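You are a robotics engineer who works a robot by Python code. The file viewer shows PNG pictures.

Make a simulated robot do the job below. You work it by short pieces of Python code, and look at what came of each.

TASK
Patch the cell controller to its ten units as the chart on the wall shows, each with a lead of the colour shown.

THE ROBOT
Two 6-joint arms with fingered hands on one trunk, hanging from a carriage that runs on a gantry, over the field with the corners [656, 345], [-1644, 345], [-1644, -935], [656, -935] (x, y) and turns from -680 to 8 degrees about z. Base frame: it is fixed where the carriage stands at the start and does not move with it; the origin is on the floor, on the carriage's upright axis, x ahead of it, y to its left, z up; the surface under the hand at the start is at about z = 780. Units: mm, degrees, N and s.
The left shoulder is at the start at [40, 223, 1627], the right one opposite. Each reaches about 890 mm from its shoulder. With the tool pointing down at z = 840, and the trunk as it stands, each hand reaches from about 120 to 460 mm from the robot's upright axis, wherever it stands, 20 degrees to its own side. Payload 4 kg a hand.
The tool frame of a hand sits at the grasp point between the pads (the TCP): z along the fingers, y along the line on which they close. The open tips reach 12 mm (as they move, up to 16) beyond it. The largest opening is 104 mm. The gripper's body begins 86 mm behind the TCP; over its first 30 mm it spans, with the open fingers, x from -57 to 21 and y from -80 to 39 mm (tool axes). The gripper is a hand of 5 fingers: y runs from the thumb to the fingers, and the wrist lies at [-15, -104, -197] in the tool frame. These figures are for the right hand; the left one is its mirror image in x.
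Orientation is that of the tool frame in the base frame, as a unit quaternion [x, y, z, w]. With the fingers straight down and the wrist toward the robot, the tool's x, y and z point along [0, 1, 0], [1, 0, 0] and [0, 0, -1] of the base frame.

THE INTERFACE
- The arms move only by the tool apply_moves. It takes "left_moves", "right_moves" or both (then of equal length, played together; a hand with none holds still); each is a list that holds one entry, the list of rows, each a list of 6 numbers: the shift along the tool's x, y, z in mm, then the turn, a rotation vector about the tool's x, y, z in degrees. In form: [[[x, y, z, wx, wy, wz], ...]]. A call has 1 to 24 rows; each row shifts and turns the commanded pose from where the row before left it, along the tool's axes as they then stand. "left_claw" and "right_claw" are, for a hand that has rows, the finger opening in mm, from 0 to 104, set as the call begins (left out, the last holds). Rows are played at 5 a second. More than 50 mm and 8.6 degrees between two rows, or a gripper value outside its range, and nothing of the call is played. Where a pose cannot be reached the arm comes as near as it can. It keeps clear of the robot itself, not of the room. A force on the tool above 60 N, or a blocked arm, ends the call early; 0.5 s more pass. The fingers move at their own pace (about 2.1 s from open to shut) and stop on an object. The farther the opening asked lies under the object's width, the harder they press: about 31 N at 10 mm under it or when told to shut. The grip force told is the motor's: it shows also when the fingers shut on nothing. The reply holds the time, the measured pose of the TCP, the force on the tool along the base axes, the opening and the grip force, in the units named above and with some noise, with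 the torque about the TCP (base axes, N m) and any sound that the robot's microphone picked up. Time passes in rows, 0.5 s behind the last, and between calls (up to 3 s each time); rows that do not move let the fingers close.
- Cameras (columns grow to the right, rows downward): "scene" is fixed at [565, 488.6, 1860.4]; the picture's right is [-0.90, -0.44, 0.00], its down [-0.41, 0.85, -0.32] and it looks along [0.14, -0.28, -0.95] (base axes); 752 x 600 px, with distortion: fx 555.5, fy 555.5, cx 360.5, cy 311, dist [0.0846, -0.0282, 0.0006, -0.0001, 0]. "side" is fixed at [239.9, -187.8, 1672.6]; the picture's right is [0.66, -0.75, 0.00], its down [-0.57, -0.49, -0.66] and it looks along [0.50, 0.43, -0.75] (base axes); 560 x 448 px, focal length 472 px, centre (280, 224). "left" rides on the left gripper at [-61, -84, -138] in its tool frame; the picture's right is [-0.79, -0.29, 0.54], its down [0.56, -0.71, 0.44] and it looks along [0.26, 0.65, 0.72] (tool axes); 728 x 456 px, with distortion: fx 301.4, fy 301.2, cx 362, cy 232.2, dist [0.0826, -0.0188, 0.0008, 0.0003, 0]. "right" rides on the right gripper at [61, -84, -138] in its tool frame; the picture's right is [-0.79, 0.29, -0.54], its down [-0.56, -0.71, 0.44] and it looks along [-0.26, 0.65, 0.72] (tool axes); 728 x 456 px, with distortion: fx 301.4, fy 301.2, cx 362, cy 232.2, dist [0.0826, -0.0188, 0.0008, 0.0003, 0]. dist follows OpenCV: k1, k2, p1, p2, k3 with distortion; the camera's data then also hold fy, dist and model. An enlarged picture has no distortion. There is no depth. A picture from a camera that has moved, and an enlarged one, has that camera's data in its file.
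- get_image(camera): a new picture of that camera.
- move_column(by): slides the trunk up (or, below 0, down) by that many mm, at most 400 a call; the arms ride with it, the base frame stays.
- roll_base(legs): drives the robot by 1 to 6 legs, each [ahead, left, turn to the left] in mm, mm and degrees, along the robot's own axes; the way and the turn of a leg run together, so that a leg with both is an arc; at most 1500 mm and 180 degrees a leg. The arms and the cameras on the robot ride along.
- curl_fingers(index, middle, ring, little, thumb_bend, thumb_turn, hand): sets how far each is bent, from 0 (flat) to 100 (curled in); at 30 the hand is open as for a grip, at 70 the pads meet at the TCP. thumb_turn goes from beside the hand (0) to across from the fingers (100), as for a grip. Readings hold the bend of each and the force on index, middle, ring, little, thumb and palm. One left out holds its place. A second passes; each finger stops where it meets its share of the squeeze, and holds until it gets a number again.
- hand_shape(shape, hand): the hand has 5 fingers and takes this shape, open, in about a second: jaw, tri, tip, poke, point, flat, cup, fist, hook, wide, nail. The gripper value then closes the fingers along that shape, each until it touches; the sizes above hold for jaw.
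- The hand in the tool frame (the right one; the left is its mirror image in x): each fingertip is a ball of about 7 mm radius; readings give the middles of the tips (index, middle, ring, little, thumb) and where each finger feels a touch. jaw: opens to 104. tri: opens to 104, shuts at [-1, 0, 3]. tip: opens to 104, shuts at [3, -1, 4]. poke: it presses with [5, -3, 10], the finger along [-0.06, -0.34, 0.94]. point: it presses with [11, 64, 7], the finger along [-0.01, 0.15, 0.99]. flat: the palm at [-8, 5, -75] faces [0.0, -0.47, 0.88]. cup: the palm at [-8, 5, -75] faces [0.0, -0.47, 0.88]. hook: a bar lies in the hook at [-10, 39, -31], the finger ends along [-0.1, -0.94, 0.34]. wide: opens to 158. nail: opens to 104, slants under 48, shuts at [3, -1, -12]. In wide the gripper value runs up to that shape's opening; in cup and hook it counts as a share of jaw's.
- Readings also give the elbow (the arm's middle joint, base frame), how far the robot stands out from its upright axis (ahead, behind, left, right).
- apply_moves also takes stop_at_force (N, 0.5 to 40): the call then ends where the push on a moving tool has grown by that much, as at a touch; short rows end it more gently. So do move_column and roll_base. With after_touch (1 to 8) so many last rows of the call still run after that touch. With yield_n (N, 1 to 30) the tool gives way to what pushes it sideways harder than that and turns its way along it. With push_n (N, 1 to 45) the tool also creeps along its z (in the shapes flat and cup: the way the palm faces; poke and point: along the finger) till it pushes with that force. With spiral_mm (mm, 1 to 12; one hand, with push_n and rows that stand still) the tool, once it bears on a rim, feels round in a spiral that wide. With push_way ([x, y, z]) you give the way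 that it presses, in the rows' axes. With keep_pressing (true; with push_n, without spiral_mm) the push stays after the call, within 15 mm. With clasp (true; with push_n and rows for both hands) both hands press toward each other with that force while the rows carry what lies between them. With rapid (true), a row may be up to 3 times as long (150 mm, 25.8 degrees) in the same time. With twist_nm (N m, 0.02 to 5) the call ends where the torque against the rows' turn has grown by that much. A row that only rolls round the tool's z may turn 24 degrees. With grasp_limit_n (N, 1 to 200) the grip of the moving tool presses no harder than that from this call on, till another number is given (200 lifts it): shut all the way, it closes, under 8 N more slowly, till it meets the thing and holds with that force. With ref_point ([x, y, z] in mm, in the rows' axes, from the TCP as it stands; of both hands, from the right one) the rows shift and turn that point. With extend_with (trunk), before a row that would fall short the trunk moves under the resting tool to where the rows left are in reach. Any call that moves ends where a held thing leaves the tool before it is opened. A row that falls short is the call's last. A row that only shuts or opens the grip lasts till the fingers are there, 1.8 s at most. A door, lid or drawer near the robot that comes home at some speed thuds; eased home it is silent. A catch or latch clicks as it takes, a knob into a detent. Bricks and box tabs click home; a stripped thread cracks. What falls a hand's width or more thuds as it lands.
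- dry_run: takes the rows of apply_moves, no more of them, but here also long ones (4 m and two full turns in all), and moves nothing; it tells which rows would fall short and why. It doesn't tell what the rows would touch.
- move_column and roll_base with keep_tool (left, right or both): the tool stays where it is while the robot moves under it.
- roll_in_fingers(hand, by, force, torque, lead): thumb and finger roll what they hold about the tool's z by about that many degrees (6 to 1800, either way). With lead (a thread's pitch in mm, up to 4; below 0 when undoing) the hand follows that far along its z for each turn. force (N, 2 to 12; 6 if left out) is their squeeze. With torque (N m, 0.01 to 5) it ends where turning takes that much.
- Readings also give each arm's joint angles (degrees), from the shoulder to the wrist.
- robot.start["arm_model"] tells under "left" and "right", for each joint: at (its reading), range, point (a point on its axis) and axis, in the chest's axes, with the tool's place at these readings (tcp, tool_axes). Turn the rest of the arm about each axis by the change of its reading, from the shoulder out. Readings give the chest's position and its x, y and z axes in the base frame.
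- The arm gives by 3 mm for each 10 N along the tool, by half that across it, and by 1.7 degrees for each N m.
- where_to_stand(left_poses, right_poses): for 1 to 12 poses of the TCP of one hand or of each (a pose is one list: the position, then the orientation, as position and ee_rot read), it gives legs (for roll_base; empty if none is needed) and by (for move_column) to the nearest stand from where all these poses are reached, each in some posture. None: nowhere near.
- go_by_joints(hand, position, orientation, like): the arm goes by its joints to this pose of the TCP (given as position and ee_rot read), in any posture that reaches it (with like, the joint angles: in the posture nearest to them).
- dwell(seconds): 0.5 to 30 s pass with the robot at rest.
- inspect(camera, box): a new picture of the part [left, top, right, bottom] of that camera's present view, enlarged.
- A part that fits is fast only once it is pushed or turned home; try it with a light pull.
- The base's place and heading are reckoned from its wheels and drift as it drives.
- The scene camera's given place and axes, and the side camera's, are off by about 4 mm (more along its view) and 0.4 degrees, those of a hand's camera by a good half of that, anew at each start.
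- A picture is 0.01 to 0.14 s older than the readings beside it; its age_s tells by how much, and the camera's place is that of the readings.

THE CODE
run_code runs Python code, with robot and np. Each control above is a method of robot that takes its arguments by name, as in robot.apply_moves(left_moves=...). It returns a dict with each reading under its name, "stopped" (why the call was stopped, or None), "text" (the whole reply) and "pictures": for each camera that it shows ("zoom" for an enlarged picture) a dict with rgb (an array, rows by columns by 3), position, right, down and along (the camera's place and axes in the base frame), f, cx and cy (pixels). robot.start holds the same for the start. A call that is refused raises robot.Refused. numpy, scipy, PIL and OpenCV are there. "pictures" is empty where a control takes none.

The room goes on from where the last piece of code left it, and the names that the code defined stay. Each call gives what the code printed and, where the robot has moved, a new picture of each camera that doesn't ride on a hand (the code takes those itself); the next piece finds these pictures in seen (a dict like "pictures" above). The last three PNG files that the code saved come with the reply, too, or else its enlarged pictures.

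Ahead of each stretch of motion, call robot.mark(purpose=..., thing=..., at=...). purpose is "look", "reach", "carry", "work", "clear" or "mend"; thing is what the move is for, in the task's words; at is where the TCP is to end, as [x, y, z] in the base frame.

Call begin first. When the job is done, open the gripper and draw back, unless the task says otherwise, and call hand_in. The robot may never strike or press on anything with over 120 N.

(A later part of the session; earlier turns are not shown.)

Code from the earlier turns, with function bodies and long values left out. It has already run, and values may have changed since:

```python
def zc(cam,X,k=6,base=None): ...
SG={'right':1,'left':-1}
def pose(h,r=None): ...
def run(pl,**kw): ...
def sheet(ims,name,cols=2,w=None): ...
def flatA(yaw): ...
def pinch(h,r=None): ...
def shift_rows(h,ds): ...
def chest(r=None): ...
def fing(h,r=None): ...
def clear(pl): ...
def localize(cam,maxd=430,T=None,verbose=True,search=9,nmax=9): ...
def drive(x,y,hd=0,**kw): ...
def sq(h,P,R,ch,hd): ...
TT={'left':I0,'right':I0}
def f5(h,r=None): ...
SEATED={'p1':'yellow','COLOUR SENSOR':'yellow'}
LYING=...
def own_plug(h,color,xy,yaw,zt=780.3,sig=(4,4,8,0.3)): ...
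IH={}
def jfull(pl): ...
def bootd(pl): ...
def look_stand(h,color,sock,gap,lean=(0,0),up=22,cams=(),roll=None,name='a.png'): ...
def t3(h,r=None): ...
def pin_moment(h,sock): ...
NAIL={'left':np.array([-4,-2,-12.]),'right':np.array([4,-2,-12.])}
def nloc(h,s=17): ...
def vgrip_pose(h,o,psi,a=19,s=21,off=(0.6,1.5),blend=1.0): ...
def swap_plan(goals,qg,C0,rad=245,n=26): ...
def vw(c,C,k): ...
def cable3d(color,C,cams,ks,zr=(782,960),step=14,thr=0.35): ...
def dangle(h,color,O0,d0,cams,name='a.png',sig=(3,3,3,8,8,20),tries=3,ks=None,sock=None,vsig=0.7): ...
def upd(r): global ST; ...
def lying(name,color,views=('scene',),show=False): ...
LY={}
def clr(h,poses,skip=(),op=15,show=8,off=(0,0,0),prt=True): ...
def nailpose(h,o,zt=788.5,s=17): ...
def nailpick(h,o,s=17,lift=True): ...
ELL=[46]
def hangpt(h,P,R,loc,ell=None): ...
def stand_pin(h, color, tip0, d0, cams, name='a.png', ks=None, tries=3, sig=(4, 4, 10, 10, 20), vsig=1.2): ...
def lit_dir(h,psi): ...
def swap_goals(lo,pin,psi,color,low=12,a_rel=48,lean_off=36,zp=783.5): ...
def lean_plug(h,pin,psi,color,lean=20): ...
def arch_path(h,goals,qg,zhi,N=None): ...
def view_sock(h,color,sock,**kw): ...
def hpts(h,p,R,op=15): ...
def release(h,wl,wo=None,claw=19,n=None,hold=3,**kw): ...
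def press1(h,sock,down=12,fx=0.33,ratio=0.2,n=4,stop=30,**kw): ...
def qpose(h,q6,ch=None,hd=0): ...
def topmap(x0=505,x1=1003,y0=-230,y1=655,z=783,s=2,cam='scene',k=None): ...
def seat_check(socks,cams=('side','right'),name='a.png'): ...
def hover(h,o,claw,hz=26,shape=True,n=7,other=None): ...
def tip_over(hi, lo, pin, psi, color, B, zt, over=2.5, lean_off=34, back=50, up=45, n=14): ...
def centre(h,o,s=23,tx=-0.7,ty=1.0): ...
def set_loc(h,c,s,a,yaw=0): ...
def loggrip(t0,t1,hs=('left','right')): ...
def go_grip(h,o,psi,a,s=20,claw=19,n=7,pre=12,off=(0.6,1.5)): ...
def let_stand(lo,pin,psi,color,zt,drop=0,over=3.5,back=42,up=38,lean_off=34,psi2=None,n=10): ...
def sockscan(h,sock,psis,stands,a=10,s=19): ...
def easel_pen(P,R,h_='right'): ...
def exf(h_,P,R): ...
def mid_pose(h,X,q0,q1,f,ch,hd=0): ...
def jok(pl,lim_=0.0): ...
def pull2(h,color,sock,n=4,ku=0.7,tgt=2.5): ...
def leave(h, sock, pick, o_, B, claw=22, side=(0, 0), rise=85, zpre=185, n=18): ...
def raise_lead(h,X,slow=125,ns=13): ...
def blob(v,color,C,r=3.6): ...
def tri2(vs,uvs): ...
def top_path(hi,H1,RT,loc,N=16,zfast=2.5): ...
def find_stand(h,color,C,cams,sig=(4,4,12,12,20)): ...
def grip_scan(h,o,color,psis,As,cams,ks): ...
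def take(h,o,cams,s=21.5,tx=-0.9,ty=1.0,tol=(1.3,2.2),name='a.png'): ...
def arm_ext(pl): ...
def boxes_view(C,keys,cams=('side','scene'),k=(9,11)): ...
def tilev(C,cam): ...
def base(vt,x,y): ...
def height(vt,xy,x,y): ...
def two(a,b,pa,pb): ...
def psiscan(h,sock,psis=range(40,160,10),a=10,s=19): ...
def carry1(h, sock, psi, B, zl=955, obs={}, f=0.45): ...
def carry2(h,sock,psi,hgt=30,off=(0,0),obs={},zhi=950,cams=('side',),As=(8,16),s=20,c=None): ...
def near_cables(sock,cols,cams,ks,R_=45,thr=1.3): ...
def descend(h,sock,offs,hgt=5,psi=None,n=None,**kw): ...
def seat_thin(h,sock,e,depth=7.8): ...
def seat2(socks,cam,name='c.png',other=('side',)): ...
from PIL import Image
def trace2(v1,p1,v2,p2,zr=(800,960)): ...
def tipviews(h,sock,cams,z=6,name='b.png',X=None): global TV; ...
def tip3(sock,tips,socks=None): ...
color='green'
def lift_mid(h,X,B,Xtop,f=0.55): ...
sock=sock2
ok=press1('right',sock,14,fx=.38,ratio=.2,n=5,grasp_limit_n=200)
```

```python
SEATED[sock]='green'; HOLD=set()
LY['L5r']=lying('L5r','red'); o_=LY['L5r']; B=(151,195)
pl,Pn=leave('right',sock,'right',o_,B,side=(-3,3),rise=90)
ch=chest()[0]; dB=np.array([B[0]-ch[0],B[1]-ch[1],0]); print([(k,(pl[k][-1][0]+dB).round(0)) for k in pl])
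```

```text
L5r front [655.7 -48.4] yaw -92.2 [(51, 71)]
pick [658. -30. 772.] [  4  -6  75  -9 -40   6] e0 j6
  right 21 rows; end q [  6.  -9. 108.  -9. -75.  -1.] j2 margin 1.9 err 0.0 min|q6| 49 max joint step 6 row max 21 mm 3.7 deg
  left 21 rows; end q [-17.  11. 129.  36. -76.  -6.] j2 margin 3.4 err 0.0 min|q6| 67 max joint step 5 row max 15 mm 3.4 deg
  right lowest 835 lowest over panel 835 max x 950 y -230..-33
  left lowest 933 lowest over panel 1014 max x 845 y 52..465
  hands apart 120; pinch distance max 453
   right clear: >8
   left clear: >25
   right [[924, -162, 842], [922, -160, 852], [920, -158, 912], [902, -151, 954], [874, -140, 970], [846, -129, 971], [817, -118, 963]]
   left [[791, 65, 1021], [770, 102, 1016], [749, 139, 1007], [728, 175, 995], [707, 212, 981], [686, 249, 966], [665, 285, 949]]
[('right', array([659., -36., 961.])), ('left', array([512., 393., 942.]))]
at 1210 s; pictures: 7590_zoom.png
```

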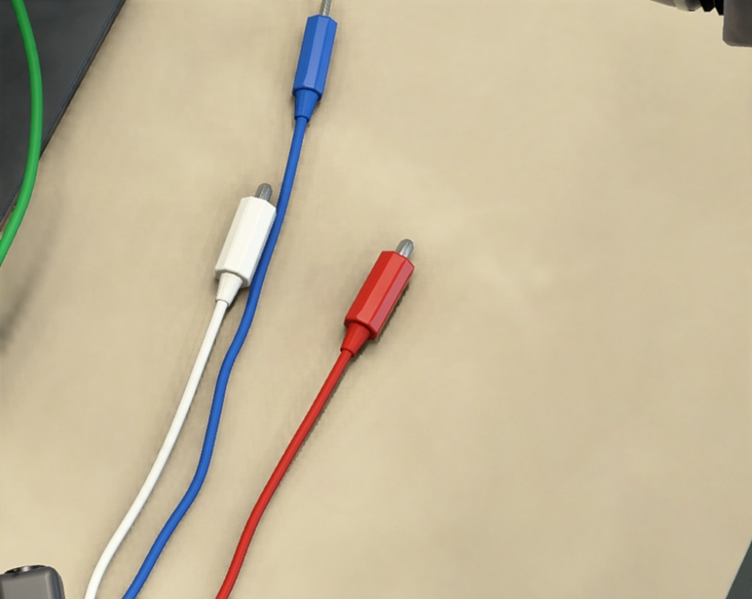

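```python
robot.mark(purpose='clear',thing='green plug in VACUUM SENSOR',at=[float(v) for v in pl['right'][-1][0]])
if jok(pl):
    r=run(pl,right_claw=23); f5('right'); f5('left')
    if not r['stopped'] and np.linalg.norm(r['right_force'])<2.5:
        robot.mark(purpose='reach',thing='red lead (7), right plug',at=[float(v) for v in Pn])
        r=drive(*B); f5('right'); f5('left')
for h_ in SG: TT[h_]=localize(h_,T=TT[h_]) or TT[h_]
seat2(['VACUUM SENSOR','p5'],'right')
color='red'; h='right'
o=lying('L5r','red',views=('right',)); sheet(o['ov'],'a.png',2)
```

```text
right t 1215.2 w 24.3 ff [0.1, 0.0, 0.0, 0.0, 0.0, 0.0] F [-0.4, -0.4, 0.4] grip pt [ 804.  -120.4  958.5] []
  left t 1215.2 w 23.1 ff [0.0, 0.0, 0.0, 0.1, 0.0, 0.1] F [-0.6, 0.1, -1.2] grip pt [656.8 309.  937.2] []
  right t 1216.9 w 24.3 ff [0.1, 0.0, 0.0, 0.1, 0.0, 0.1] F [0.5, 0.6, -0.4] grip pt [658.  -40.5 958.4] []
  left t 1216.9 w 23.1 ff [0.0, 0.1, 0.0, 0.1, 0.1, 0.1] F [-0.7, -0.6, -0.5] grip pt [511.5 390.  937.2] []
right 18 marks, residual med 0.04 max 0.13 panel-odom at pinch [-1.06 -0.74 -1.17] rot [ 0.11  0.05 -0.12]
left only 2 marks
   VACUUM SENSOR gap 0.3 lean (x,y) [-0.1 -0.2] roll -4 sd [0.72 0.49 0.34] [(5, 95), (36, 53)]
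   p5 gap 0.6 lean (x,y) [ 0.3 -0.9] roll -0 sd [0.27 0.35 0.27] [(94, 163), (34, 48)]
L5r front [656.  -48.1] yaw -92.4 [(100, 117)]
at 1217 s; pictures: scene, side, c.png, a.png
```

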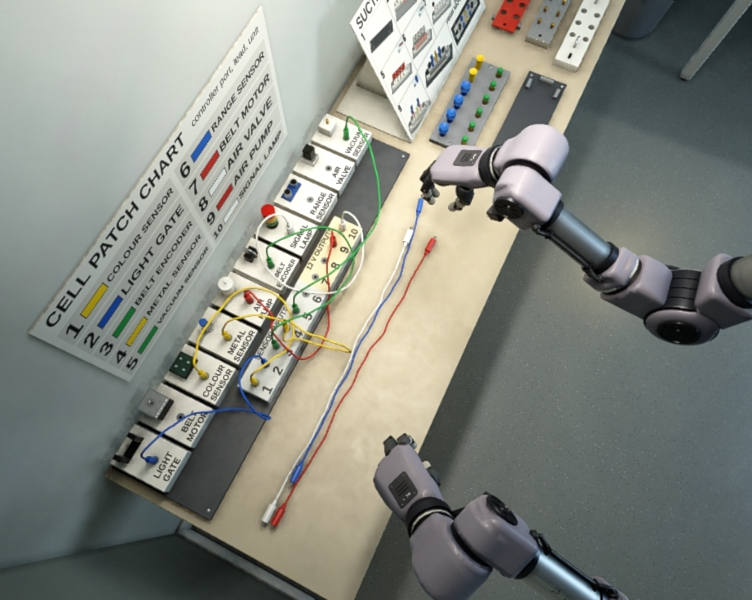

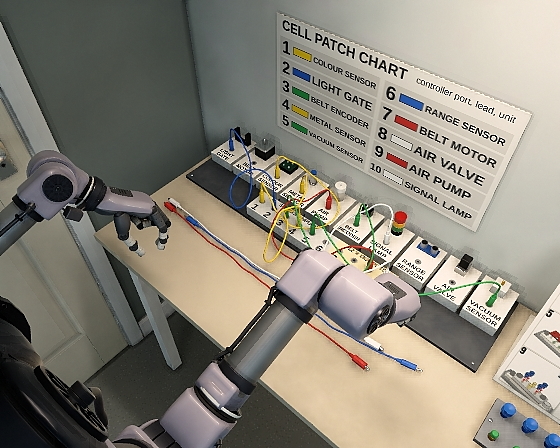

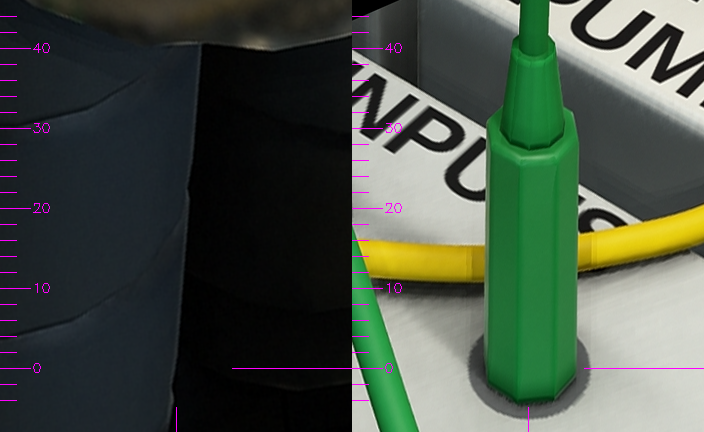

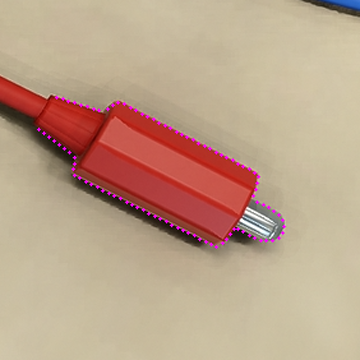

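```python
print(NAIL)
robot.mark(purpose='reach',thing='red lead (7), right plug',at=[float(v) for v in nailpose('right',o)[0]])
r=hover('right',o,23,n=9)
oo=own_plug('right',color,o['O'][:2],o['yaw']); sheet(oo['ov'],'a.png',2)
```

```text
{'left': array([ -4.,  -2., -12.]), 'right': array([  4.,  -2., -12.])}
  right 9 rows; end q [  4.  -6.  80.  -9. -45.   5.] j2 margin 2.9 err 0.0 min|q6| 45 max joint step 4 row max 20 mm 0.0 deg
  right bend [72.0, 93.0, 95.0, 97.0, 50.0, 100.0] tips [8.6, 17.7, -11.8] [0.7, -19.5, -13.0] ff 0.0 0.0 w 24.5 grip 0.1 F [-0.7, 0.3, 0.0] touch [] tipsw [[674.4, -27.1, 814.2], [636.8, -33.3, 814.2]] 
right own view: front [657.79 -49.82 786.66] mid [659.04 -32.87] yaw -94.2 sd [0.2  0.16 0.19 0.29] [(60, 178)]
at 1220 s; pictures: scene, side, a.png
```

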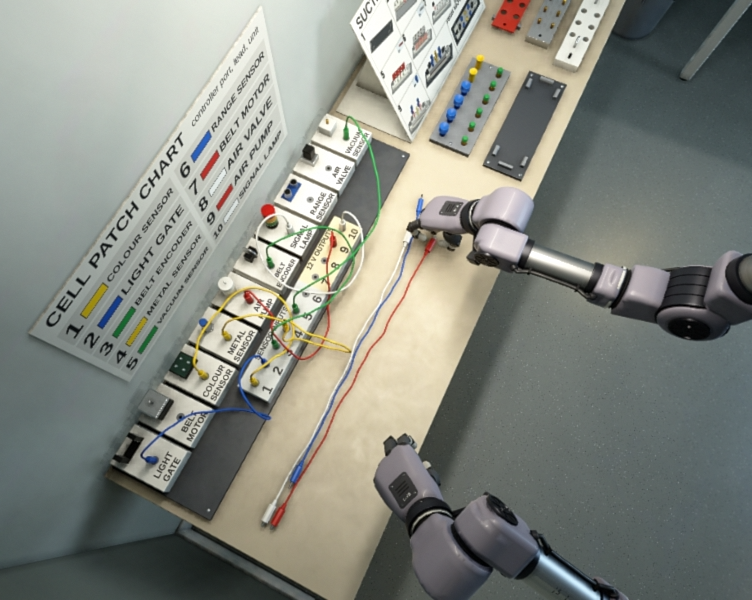

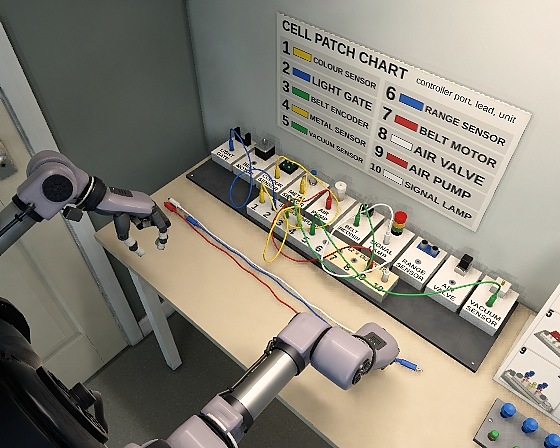

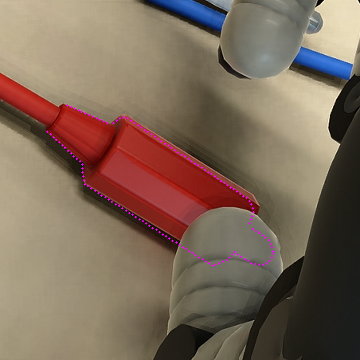

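```python
mid=(oo['O']-oo['A'][:,0]*17); mid[0]-=0.5; oo['yaw']=-92.8; oo['A']=flatA(-92.8); oo['O']=mid+oo['A'][:,0]*17
r=nailpick('right',oo)
v=zc('right',pinch('right'),3); Image.fromarray(v['rgb']).save('a.png')
```

```text
right bend [71.0, 93.0, 95.0, 96.0, 50.0, 100.0] tips [8.6, 17.7, -11.8] [0.9, -18.9, -12.7] ff 0.0 0.1 w 24.5 grip 0.2 F [-0.1, -0.3, -0.2] touch [] tipsw [[679.0, -30.1, 790.5], [642.1, -36.2, 790.1]] 
  right bend [71.0, 93.0, 95.0, 96.0, 50.0, 100.0] tips [8.6, 17.7, -11.8] [0.9, -18.9, -12.7] ff 0.0 0.0 w 24.5 grip 0.0 F [0.0, -0.8, -0.2] touch [] tipsw [[677.8, -29.7, 788.0], [640.9, -35.8, 787.6]] 
  right bend [75.0, 100.0, 100.0, 100.0, 50.0, 100.0] tips [6.3, 8.6, -13.3] [0.0, -14.3, -13.6] ff 4.1 5.1 w 9.6 grip 5.3 F [-1.1, 1.0, 2.5] touch [[5.5, 3.9, -12.9], [1.5, -8.3, -13.2]] tipsw [[670.4, -32.5, 788.2], [647.2, -37.8, 787.7]] 
  right bend [75.0, 100.0, 100.0, 100.0, 50.0, 100.0] tips [6.9, 9.0, -11.8] [0.0, -14.3, -13.6] ff 3.9 4.0 w 9.1 grip 5.1 F [0.3, -0.2, -1.2] touch [[5.6, 3.3, -13.3], [0.6, -7.6, -12.4]] tipsw [[669.5, -31.7, 801.4], [645.9, -37.6, 802.4]]
at 1226 s; pictures: scene, side, a.png
```

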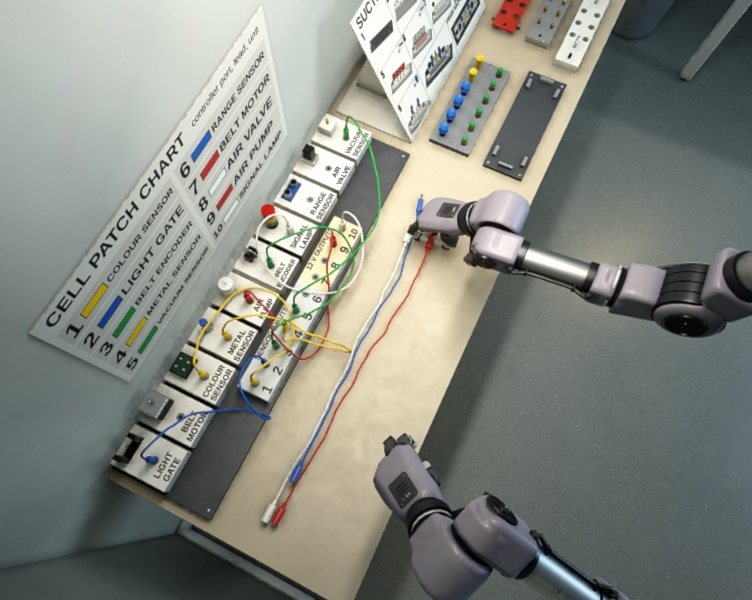

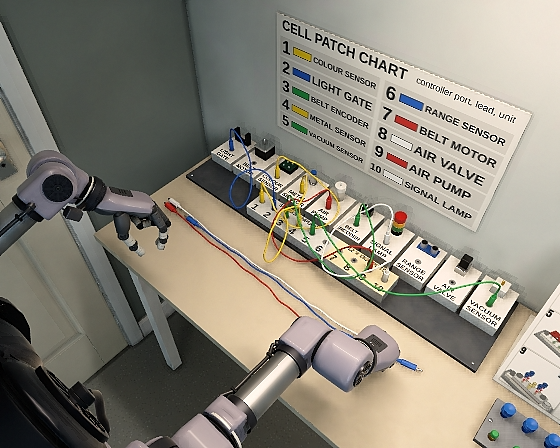

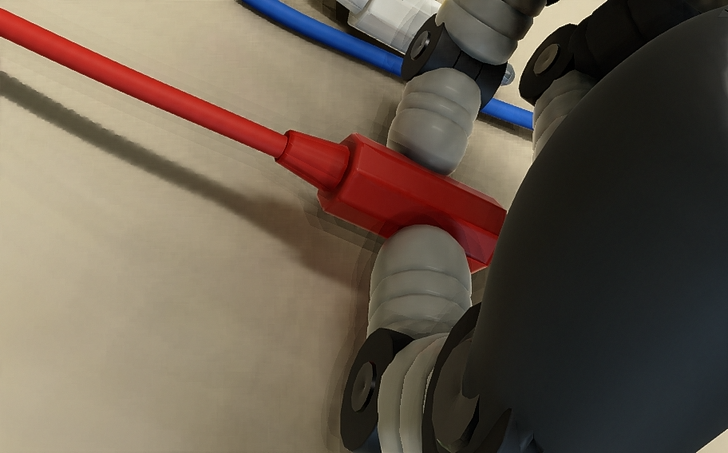

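```python
LYING.pop('L5l',None); LYING.pop('L5r',None); HOLD=set(); ELL[0]=22
ch=chest()[0]; raise_lead('right',[ch[0]+482,ch[1]+30,1368],slow=140,ns=16)
```

```text
top right [ 45.  -7.  95.  88. -88. -25.] j2 13.6 pinch [ 683.  242. 1338.] hang [ 630.  225. 1368.] pin dir [ 0.97  0.05 -0.25] index side [-0.97 -0.05  0.25] z [-0.18  0.84 -0.51] wrist [ 717.   73. 1355.] cost 0.1
  right 31 rows; end q [ 45.  -7.  95.  88. -88. -25.] j2 margin 5.0 err 0.0 min|q6| 45 max joint step 9 row max 39 mm 7.4 deg
  right bend [75.0, 100.0, 100.0, 100.0, 50.0, 100.0] tips [6.9, 9.0, -11.8] [0.2, -14.6, -12.9] ff 3.9 4.5 w 9.1 grip 4.9 F [1.0, 0.6, -0.7] touch [[4.4, 3.7, -12.6], [2.2, -9.4, -12.6]] tipsw [[685.9, 235.4, 1355.1], [688.2, 222.2, 1334.5]] 
hang [ 629.7  226.4 1368.4]
at 1233 s; pictures: scene, side
```

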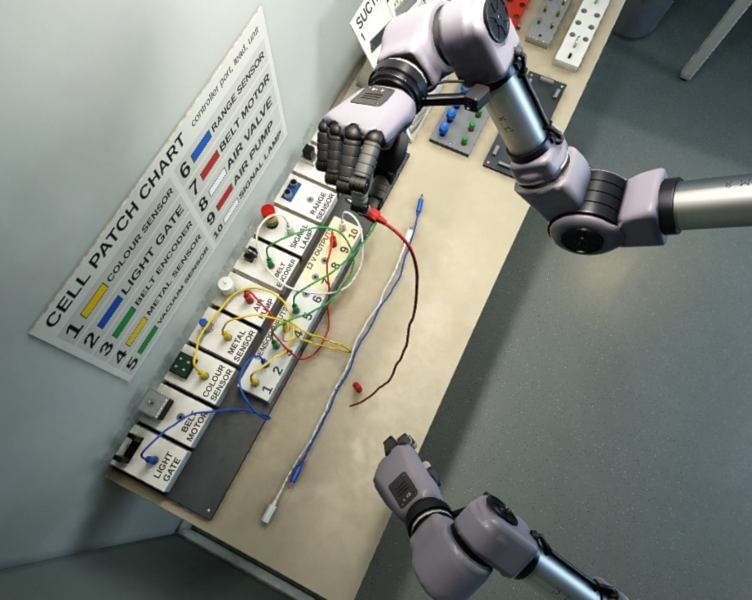

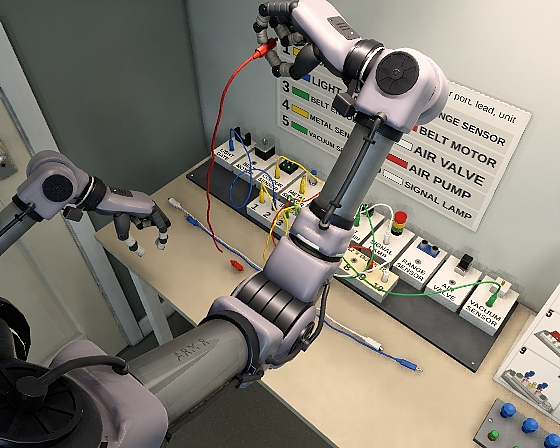

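```python
TT['left']=localize('left',T=TT['left']) or TT['left']
C=np.array([640,290,810.])
a=zc('scene',C,5); b=zc('side',C,5); c=vw('left',C,2)
Image.fromarray(a['rgb']).save('a.png'); Image.fromarray(b['rgb']).save('b.png'); Image.fromarray(c['rgb']).save('c.png')
```

```text
left 3 marks, residual med 0.04 max 0.04 panel-odom at pinch [-0.77 -0.68  2.06] rot [0.2  0.22 0.07]
at 1236 s; pictures: a.png, b.png, c.png
```

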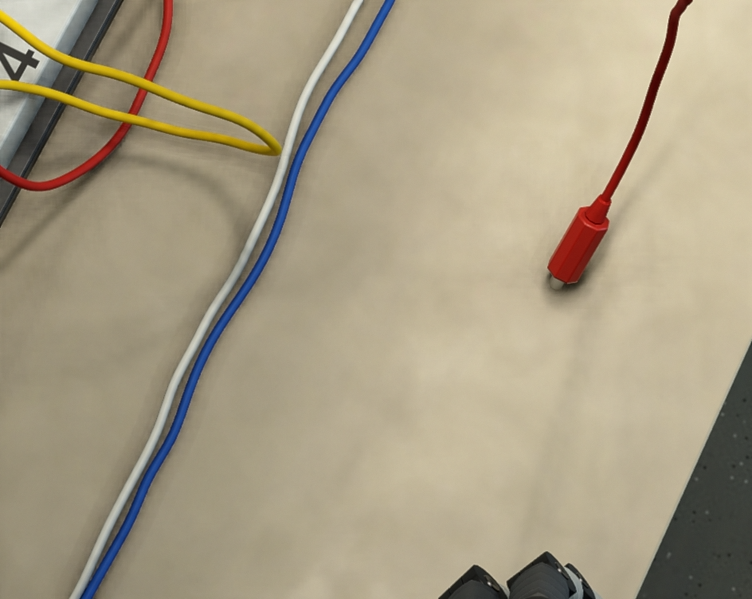

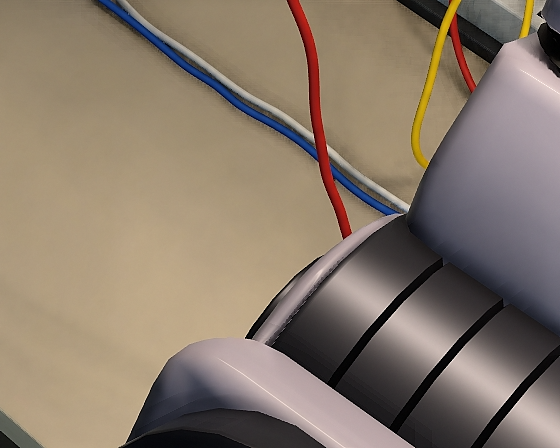

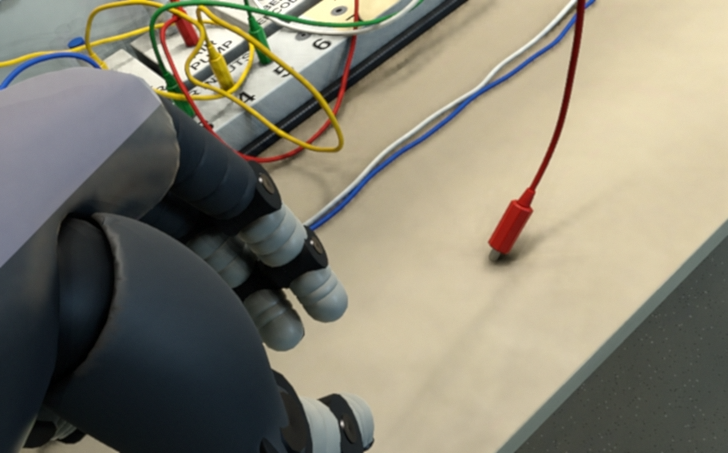

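```python
X=find_stand('left',color,[575,255,800],['scene','left'])
o=stand_pin('left',color,X[:2]+[2,14],[0.1,0.6,-0.8],['left','scene'],sig=(4,4,14,14,20),tries=4); print(chest(),lit_dir('left',115))
```

```text
blob [579.7 233.3 805.1] res 1.1
red pin at [583.2 246.1 780.4] dir [ 0.07  0.6  -0.8 ] tilt 37 sd [0.3 0.5 0.4 1.1] [(36, 77), (53, 66)] shift [0.1 0.8 1.7]
   in tool: at tips level [-318.1  172.5] s 326.8 a 55 yaw -10
(array([ 147.9,  195.2, 1393.5]), -0.17188682288001592) [0.42 0.91 0.  ]
at 1236 s; pictures: a.png
```

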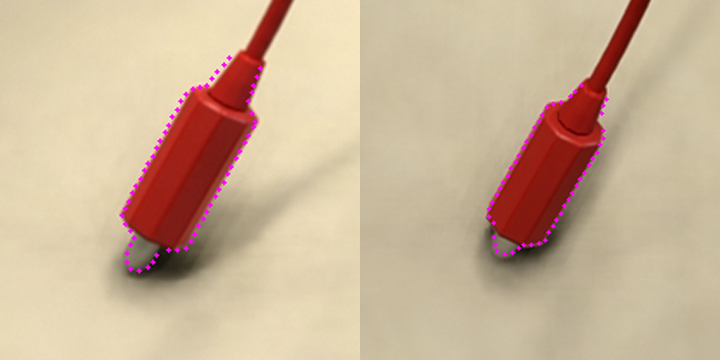

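```python
pl,oo=tip_over('right','left',o['tip'],135,color,None,1385)
for psi_ in (125,135,145):
    q_=lean_plug('left',o['tip'][:2],135,color,lean=13); P,R,u=vgrip_pose('left',q_,psi_,a=12,s=20); print(psi_,sq('left',P,R,*chest()))
```

```text
left 14 rows; end q [ 18.  -1.  73.  45. -79. -39.] j2 margin 10.6 err 0.0 min|q6| 76 max joint step 5 row max 14 mm 2.4 deg
  right 14 rows; end q [ 44. -16. 100.  79. -90. -22.] j2 margin 4.4 err 0.0 min|q6| 88 max joint step 1 row max 4 mm 0.0 deg
   left clear: >10
  taker at grip [ 10  -7  77  39 -76 -40] e0 j5
  hand to cable [148, 137, 125, 114, 102, 91, 80, 70, 61, 54, 49, 45, 44, 43]
125 [  5 -11  84  30 -71 -32] e0 j1
135 [  8  -9  80  36 -75 -41] e0 j3
145 [ 12  -7  75  40 -80 -50] e0 j4
at 1236 s; pictures: none, as the robot has not moved
```

```python
robot.mark(purpose='reach',thing='standing plug of the red lead',at=[float(v) for v in pl['left'][-1][0]])
if jok(pl): r=run(pl); fing('right')
print(hangpt('right',pinch('right'),pose('right')[1],nloc('right')).round(1))
TT['left']=localize('left',T=TT['left']) or TT['left']
o=stand_pin('left',color,o['tip'][:2],[-0.05,-0.1,-1],['left','scene','side'],sig=(5,5,16,16,20),tries=5)
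```

```text
right bend [74.0, 100.0, 100.0, 100.0, 50.0, 100.0] tips [6.9, 9.0, -11.8] [0.4, -14.0, -12.8] ff 3.7 3.8 w 7.6 grip 4.9 F [0.8, 0.7, -0.7] touch [[4.9, 4.1, -11.1], [3.7, -8.2, -11.5]] tipsw [[662.6, 278.2, 1370.1], [664.8, 265.4, 1350.0]] 
[ 606.4  269.2 1383.4]
left 5 marks, residual med 0.01 max 0.02 panel-odom at pinch [-0.19 -0.38  1.24] rot [0.16 0.16 0.05]
red pin at [577.5 242.3 780.1] dir [ 0.02 -0.53 -0.85] tilt 32 sd [0.1 0.3 0.3 0.5] [(51, 65), (18, 45), (0, 66)] shift [-0.2 -1.   1.4  0.   0. ]
   in tool: at tips level [-53.2 -37.6] s 84.7 a 5 yaw 21
at 1240 s; pictures: scene, side, a.png
```

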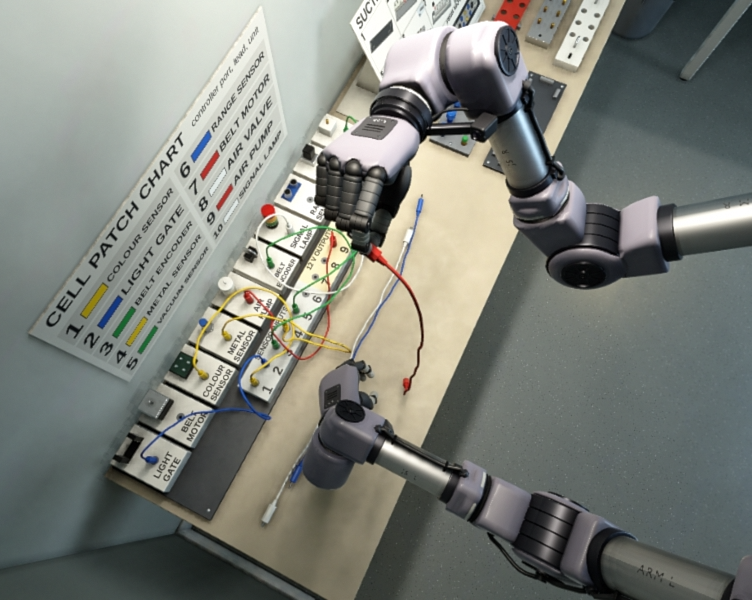

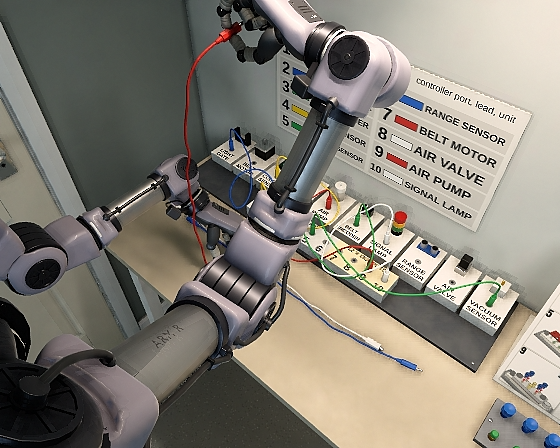

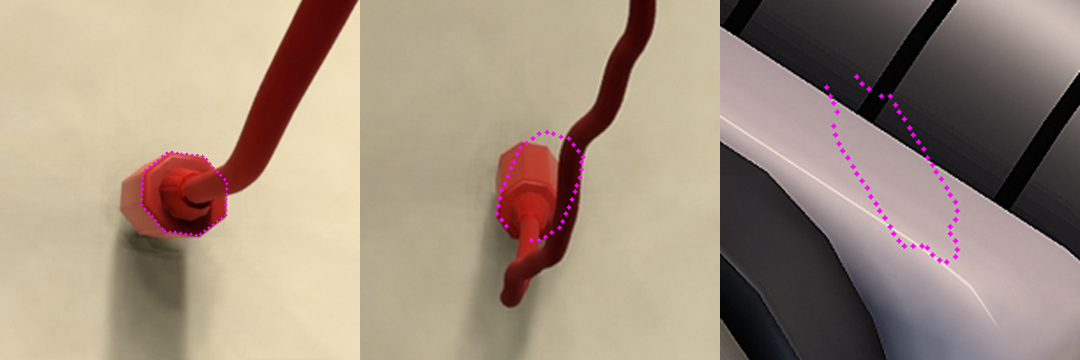

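```python
o=stand_pin('left',color,[583,246],[0.17,-0.5,-0.85],['left','scene'],sig=(1.5,1.5,5,5,20),tries=4)
Bt=o['tip']-o['A'][:,0]*49.5; H=hangpt('right',pinch('right'),pose('right')[1],nloc('right')); print(Bt.round(0),np.linalg.norm(H-Bt))
Y,_=cable3d(color,Bt+[0,0,60],['scene','left'],[4,1.5],zr=(815,1000),step=25,thr=0.6); print(Y[np.argsort(Y[:,2])][:,:3].round(0).astype(int).tolist())
```

```text
red pin at [581.5 247.9 780.3] dir [ 0.12 -0.43 -0.9 ] tilt 26 sd [0.1 0.3 0.3 0.3] [(49, 74), (20, 45)] shift [-0.  -0.3  0.7]
   in tool: at tips level [-61.5 -37.9] s 83.5 a 14 yaw 21
[576. 269. 825.] 559.6364054333932
[[577, 263, 815], [573, 298, 931], [572, 266, 934]]
at 1240 s; pictures: a.png
```

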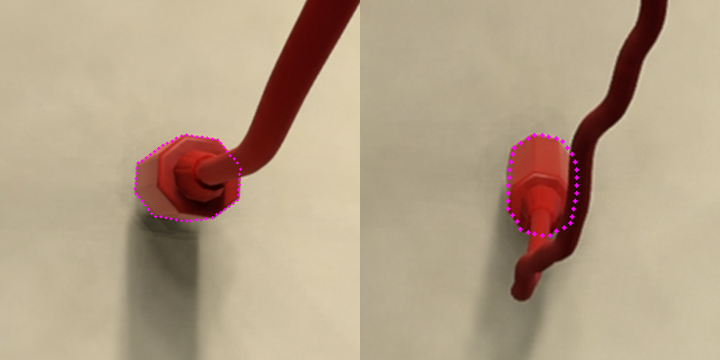

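```python
robot.mark(purpose='carry',thing='red lead: stand the far plug upright',at=[float(v) for v in pose('right')[0]+[22,4,6]])
r=upd(robot.apply_moves(right_moves=shift_rows('right',[[3,0.5,1],[5.3,1,1.4],[5.3,1,1.4],[5.3,1,1.4],[3,0.5,0.8]]))); fing('right')
o=stand_pin('left',color,o['tip'][:2],[0,-0.3,-0.95],['left','scene'],sig=(2,2,10,10,20),tries=4)
```

```text
right bend [75.0, 100.0, 100.0, 100.0, 50.0, 100.0] tips [6.9, 9.0, -11.8] [0.0, -13.8, -12.2] ff 4.4 4.6 w 8.5 grip 5.1 F [0.0, -0.1, -0.5] touch [[4.9, 3.8, -12.6], [1.9, -9.1, -13.1]] tipsw [[685.3, 283.8, 1376.5], [687.8, 271.6, 1356.2]] 
red pin at [581.5 247.8 780.1] dir [-0.02 -0.29 -0.96] tilt 17 sd [0.1 0.3 0.3 0.3] [(55, 79), (30, 38)] shift [-0.2 -1.2  0.7]
   in tool: at tips level [-62.7 -18.8] s 79.2 a 15 yaw 9
at 1242 s; pictures: scene, side, a.png
```

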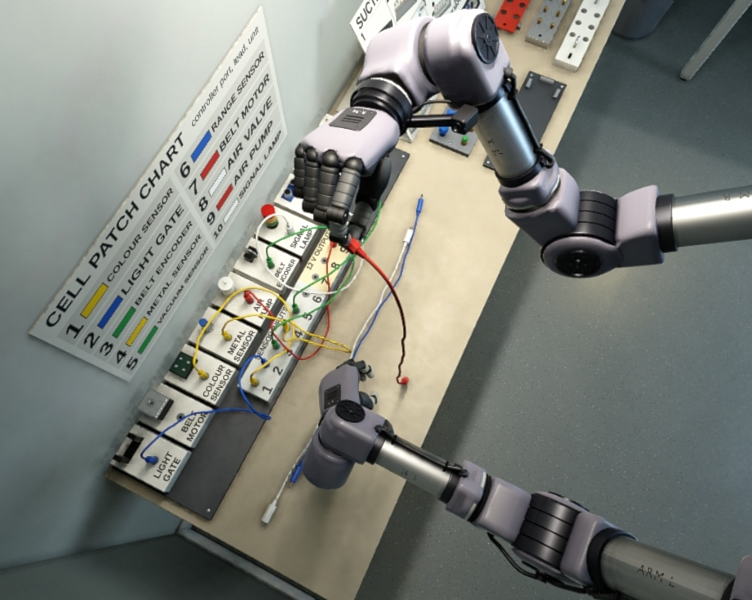

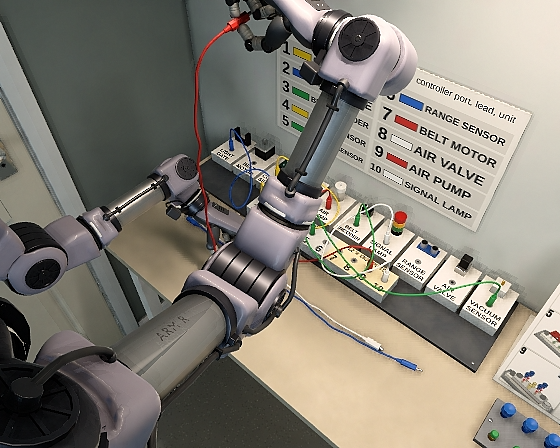

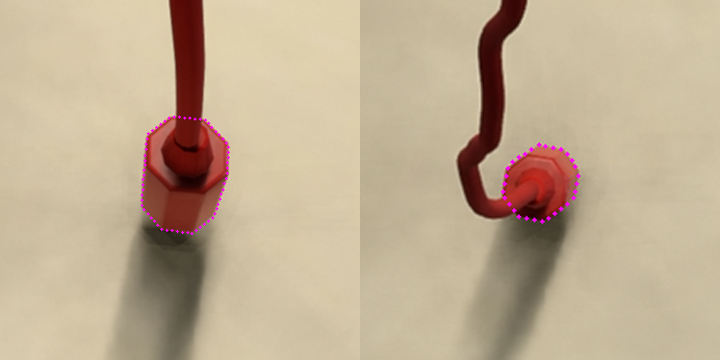

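```python
grip_scan('left',o,color,[125,135,145],[9,12,15],['left','scene','side'],[1.5,5,4])
for a_ in (9,12,15): psiscan('left','BELT MOTOR',range(25,65,5),a=a_,s=19)
sockscan('left','BELT MOTOR',[30,36,42],[(295,200),(295,220),(300,240)],a=11,s=20)
```

```text
cable [[582, 262, 827], [586, 268, 851], [587, 279, 873], [588, 282, 883], [589, 284, 892], [590, 287, 906], [591, 289, 918], [591, 291, 932], [593, 291, 942], [593, 292, 951], [598, 298, 1071]]
125  | a9 palm(8,7) j4 e0 table/ttip 21 | a12 palm(13,8) j6 e0 table/ttip 21 | a15 palm(17,8) j7 e0 table/ttip 22
135  | a9 palm(7,7) j6 e0 table/ttip 20 | a12 palm(12,7) j7 e0 table/ttip 20 | a15 palm(17,7) j9 e0 table/ttip 21
145  | a9 palm(7,6) j8 e0 table/ttip 19 | a12 palm(12,6) j9 e0 table/ttip 19 | a15 palm(16,6) j9 e0 table/ttip 20
left BELT MOTOR  25:dMOT/iDIP 1 30:dMOT/iDIP -0 35:dMOT/iDIP -1 40:dMOT/iDIP -2 45:dMOT/iDIP -3 50:dMOT/iDIP -4 55:dMOT/iDIP -4 60:dMOT/iDIP -5
left BELT MOTOR  25:dMOT/iDIP 2 30:dMOT/iDIP 0 35:dMOT/iDIP -1 40:dMOT/iDIP -2 45:dMOT/iDIP -3 50:dMOT/iDIP -3 55:dMOT/iDIP -4 60:dMOT/iDIP -4
left BELT MOTOR  25:dMOT/iDIP 2 30:dMOT/iDIP 1 35:dMOT/iDIP -0 40:dMOT/iDIP -1 45:dMOT/iDIP -2 50:dMOT/iDIP -3 55:dMOT/iDIP -3 60:dMOT/iDIP -4
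left BELT MOTOR 30 dMOT/iDIP -0  (295,200):j9/e47/w-53 (295,220):j7/e47/w-54 (300,240):j5/e48/w-55
left BELT MOTOR 36 dMOT/iDIP -2  (295,200):j10/e51/w-51 (295,220):j8/e50/w-51 (300,240):j5/e51/w-52
left BELT MOTOR 42 dMOT/iDIP -3  (295,200):j10/e53/w-48 (295,220):j8/e53/w-49 (300,240):j5/e54/w-50
at 1242 s; pictures: 7684_zoom.png, 7686_zoom.png, 7688_zoom.png
```

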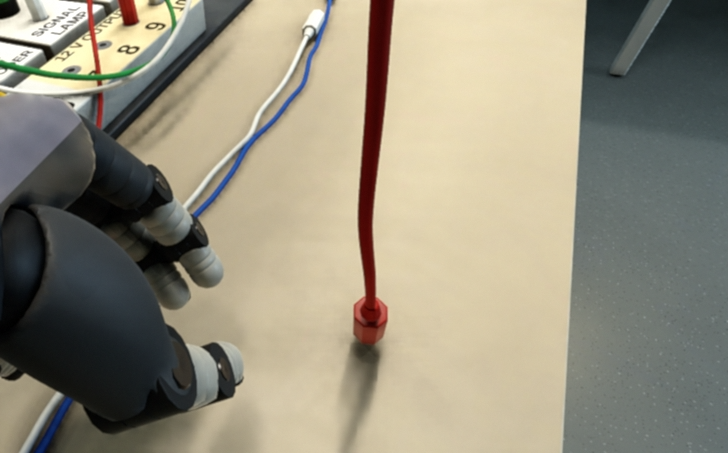

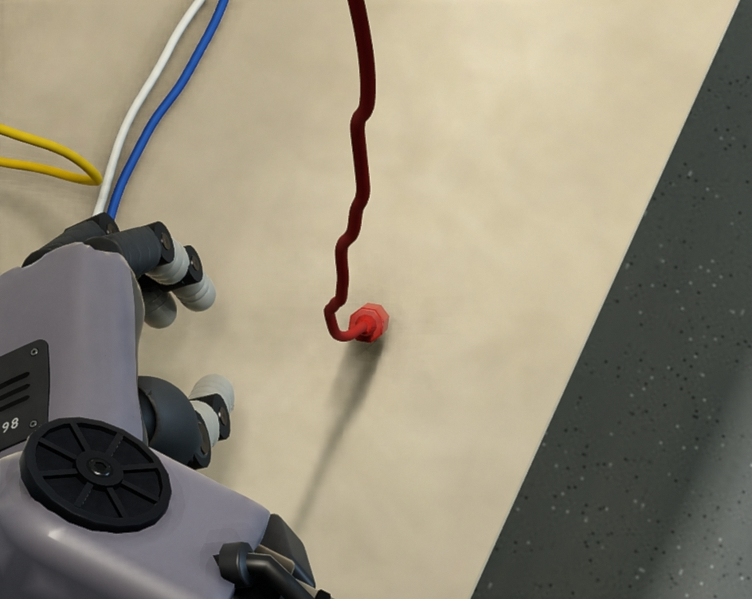

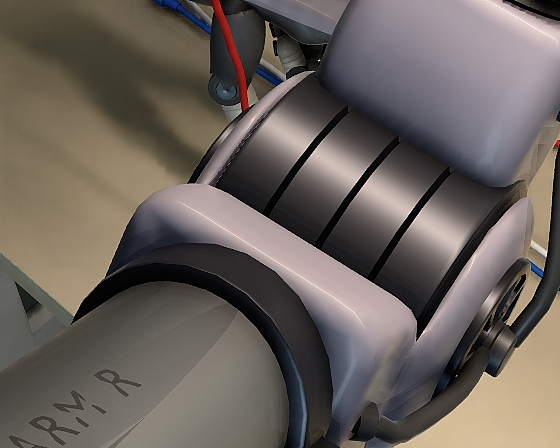

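```python
r=go_grip('left',o,132,15,s=20.5,claw=21,n=9,pre=16,off=(-0.5,1.5))
TT['left']=localize('left',T=TT['left']) or TT['left']
o=stand_pin('left',color,o['tip'][:2],o['A'][:,0],['left','scene'],sig=(2,2,7,7,20))
```

```text
left 9 rows; end q [  3.  -4.  83.  51. -68. -44.] j2 margin 8.1 err 0.0 min|q6| 68 max joint step 3 row max 10 mm 1.9 deg
   left clear: >12
  left t 1244.0 w 21.4 ff [0.0, 0.0, 0.0, 0.1, 0.0, 0.0] F [-0.3, 0.4, 0.4] grip pt [579.  255.2 807.9] []
left 6 marks, residual med 0.07 max 0.36 panel-odom at pinch [-0.68  0.12  2.48] rot [ 0.09  0.05 -0.08]
red pin at [583.7 248.4 780.1] dir [ 0.03 -0.27 -0.96] tilt 16 sd [0.4 0.3 0.6 0.5] [(47, 97), (25, 36)] shift [-0.2  0.8  0.9]
   in tool: at tips level [6.4 2. ] s 20.4 a 18 yaw -1
at 1244 s; pictures: scene, side, a.png
```

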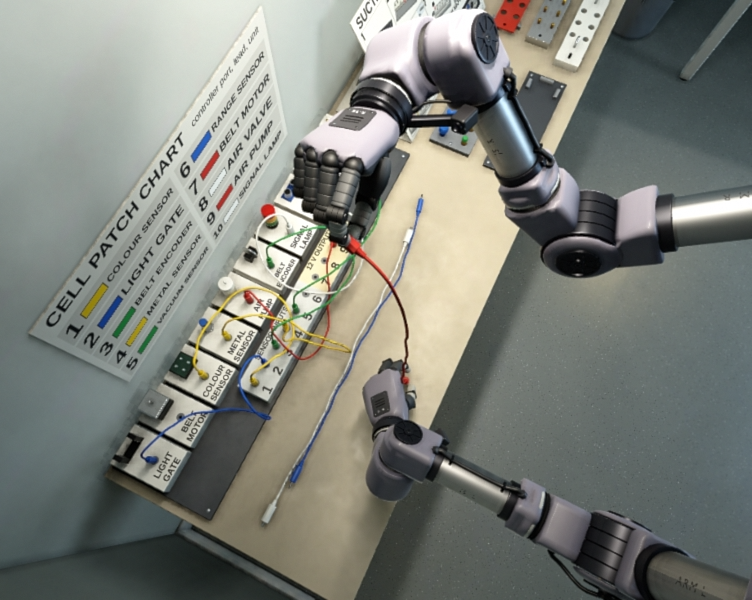

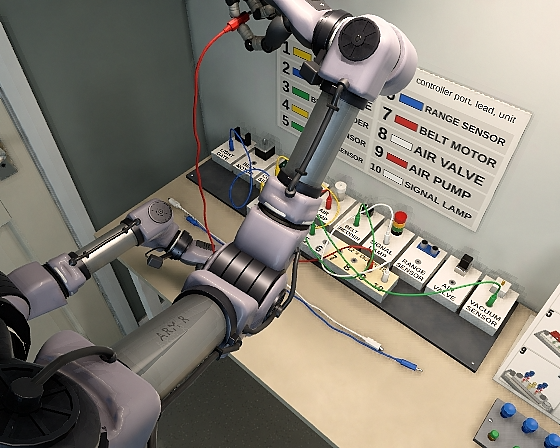

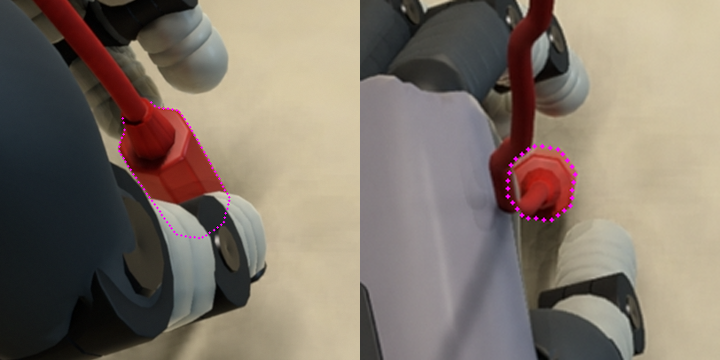

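```python
o['c']=np.array([4.8,1.8,3.5]); o=take('left',o,['left','scene'],s=21,tx=-1.5)
```

```text
shift in tool [ 3.1  0.8 -0.6]
red pin at [582.9 248.5 779.9] dir [-0.01 -0.29 -0.96] tilt 17 sd [0.3 0.3 0.5 0.4] [(55, 100), (31, 38)] shift [-0.4  0.4  0.9]
   in tool: at tips level [2.3 0.6] s 21.6 a 16 yaw -2
  left t 1246.1 w 7.2 ff [3.7, 3.4, 0.0, 0.0, 6.7, 0.0] F [0.7, -0.6, 0.0] grip pt [583.  258.1 807.4] []
   tips [[-5.9, 9.5, 5.1], [9.7, 9.2, 4.5], [-0.3, -11.7, 2.4]] touch [[-3.2, 7.1, 4.0], [5.5, 5.6, 8.1], [1.1, -5.1, 4.6]] tq [-0.01, -0.04, -0.01]
red pin at [583.  247.7 780.4] dir [-0.03 -0.25 -0.97] tilt 15 sd [0.4 0.4 0.6 0.5] [(30, 97), (26, 36)] shift [ 0.1 -0.1  0.9]
   in tool: at tips level [0.9 2.5] s 22.2 a 17 yaw -4
at 1246 s; pictures: scene, side, a.png
```

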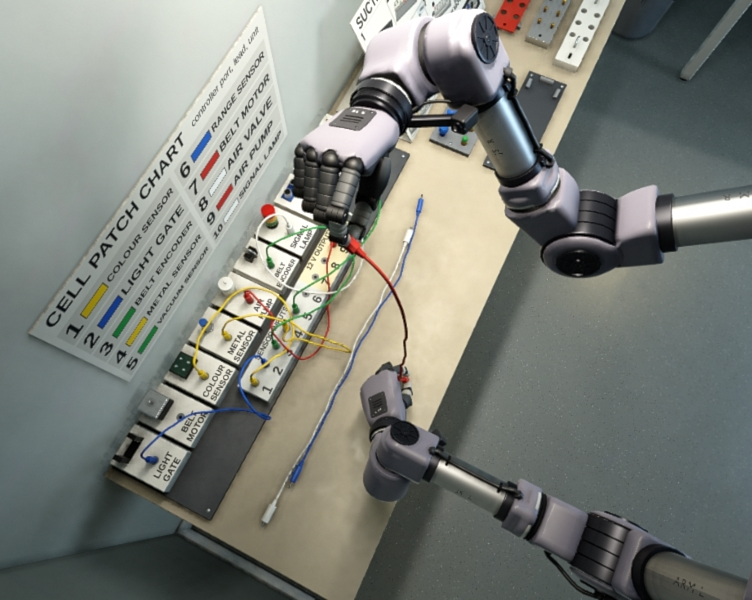

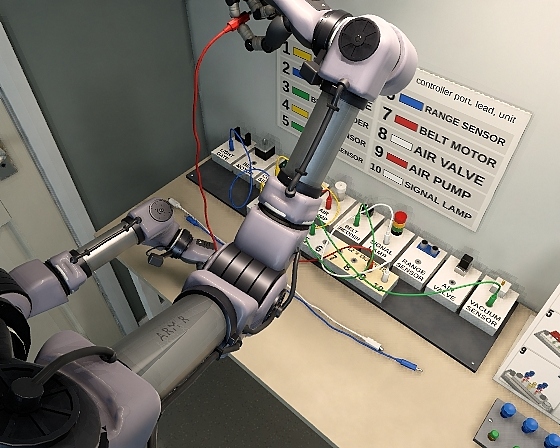

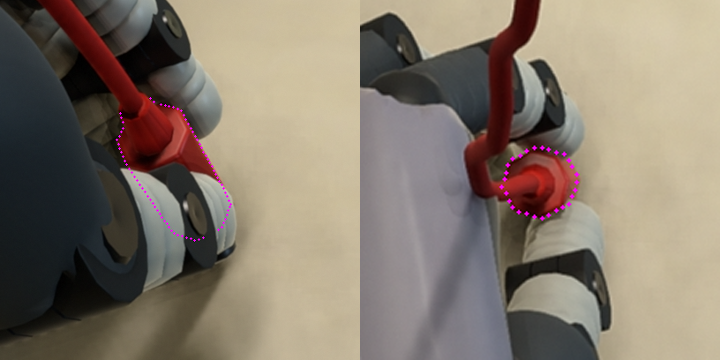

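```python
set_loc('left',(1.2,1.6),22,16,yaw=-3); IH['right']=dict(loc=nloc('right'),T=TT['right']); HOLD={'left'}
ch=chest()[0]; pin=[ch[0]+467,ch[1]-52]
G,QG=swap_goals('right',pin,130,color,a_rel=44,low=19,zp=791,lean_off=32)
pl=swap_plan(G,QG,[ch[0]+490,ch[1]+25,1095],rad=245); jfull(pl); print(bootd(pl),jok(pl)); clear(pl); arm_ext(pl); clr('left',pl['left'],op=10,show=30); clr('right',pl['right'],op=10,show=30)
```

```text
right [ 19  -5  58  54 -73 -38] e0 j7
top left [  37.  -15.   83.  125.  -90. -147.] j2 3.2 pinch [ 651.   91. 1375.] hang [ 636.  119. 1371.] pin dir [ 0.34 -0.57  0.75] index side [-0.21 -0.63 -0.75] z [ 0.21 -0.78  0.59] wrist [ 689.  228. 1277.] cost 0.0
  left 32 rows; end q [  37.  -15.   83.  125.  -90. -147.] j2 margin 3.2 err 0.0 min|q6| 68 max joint step 6 row max 39 mm 7.4 deg
  right 32 rows; end q [ 19.  -5.  58.  54. -73. -38.] j2 margin 6.8 err 0.0 min|q6| 73 max joint step 7 row max 29 mm 5.4 deg
  boot to boot [548, 539, 529, 520, 512, 504, 498, 492, 487, 482, 478, 475, 472, 470, 468, 466, 465, 465, 466, 468, 472, 476, 482, 489, 496, 503, 511, 520, 527, 536, 545, 549]
548.6506677173622 True
  left lowest 806 lowest over panel 9999 max x 753 y 83..634
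  right lowest 785 lowest over panel 9999 max x 760 y -214..296
  hands apart 290; pinch distance max 586
   left arm y 228..693 x max 712
   right arm y -210..110 x max 710
   left clear: table/ttip 27 @0
   right clear: table/lPIP 5 @31
at 1246 s; pictures: none, as the robot has not moved
```

```python
robot.mark(purpose='carry',thing='red lead: stand the first plug upright for a new grip',at=[float(v) for v in pl['right'][-1][0]])
r=run(pl); fing('right'); f5('left')
TT['right']=localize('right',T=TT['right']) or TT['right']
p,R=pose('right'); O,A=IH['right']['loc']; Ow=TT['right'][0]@(p+R@O)+TT['right'][1]; dw=R@A[:,0]
o=dangle('right',color,Ow,dw,['right','scene','side'],sig=(3,3,3,15,15,20),tries=5,ks=dict(right=4)); print('tip',o['tip'].round(1))
```

```text
right bend [75.0, 100.0, 100.0, 100.0, 50.0, 100.0] tips [7.0, 8.4, -12.0] [-0.2, -13.2, -14.0] ff 3.7 3.5 w 7.3 grip 4.8 F [-0.5, 0.2, 0.0] touch [[2.8, 5.0, -8.5], [-0.7, -7.9, -10.6]] tipsw [[608.4, 164.4, 813.2], [595.7, 145.8, 809.1]] 
  left t 1253.7 w 6.9 ff [3.9, 4.3, 0.0, 0.0, 6.5, 0.1] F [0.0, 0.2, -0.4] grip pt [ 652.7   93.9 1380.6] []
right 13 marks, residual med 0.02 max 0.13 panel-odom at pinch [-1.2   1.82  0.13] rot [0.12 0.08 0.02]
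red front [609.9 152.9 799.3] dir [ 0.57 -0.28 -0.78] tilt 39.1 sd [0.1 0.3 0.4 0.1 0.5] [(77, 177), (27, 50), (28, 52)] shift [ 0.5 -0.8  0.5  0.5] 
   in tool: at tips level [-90.4  22.4] s -83.0 a 80 yaw 14
tip [615.3 150.2 792. ]
at 1254 s; pictures: scene, side, a.png
```

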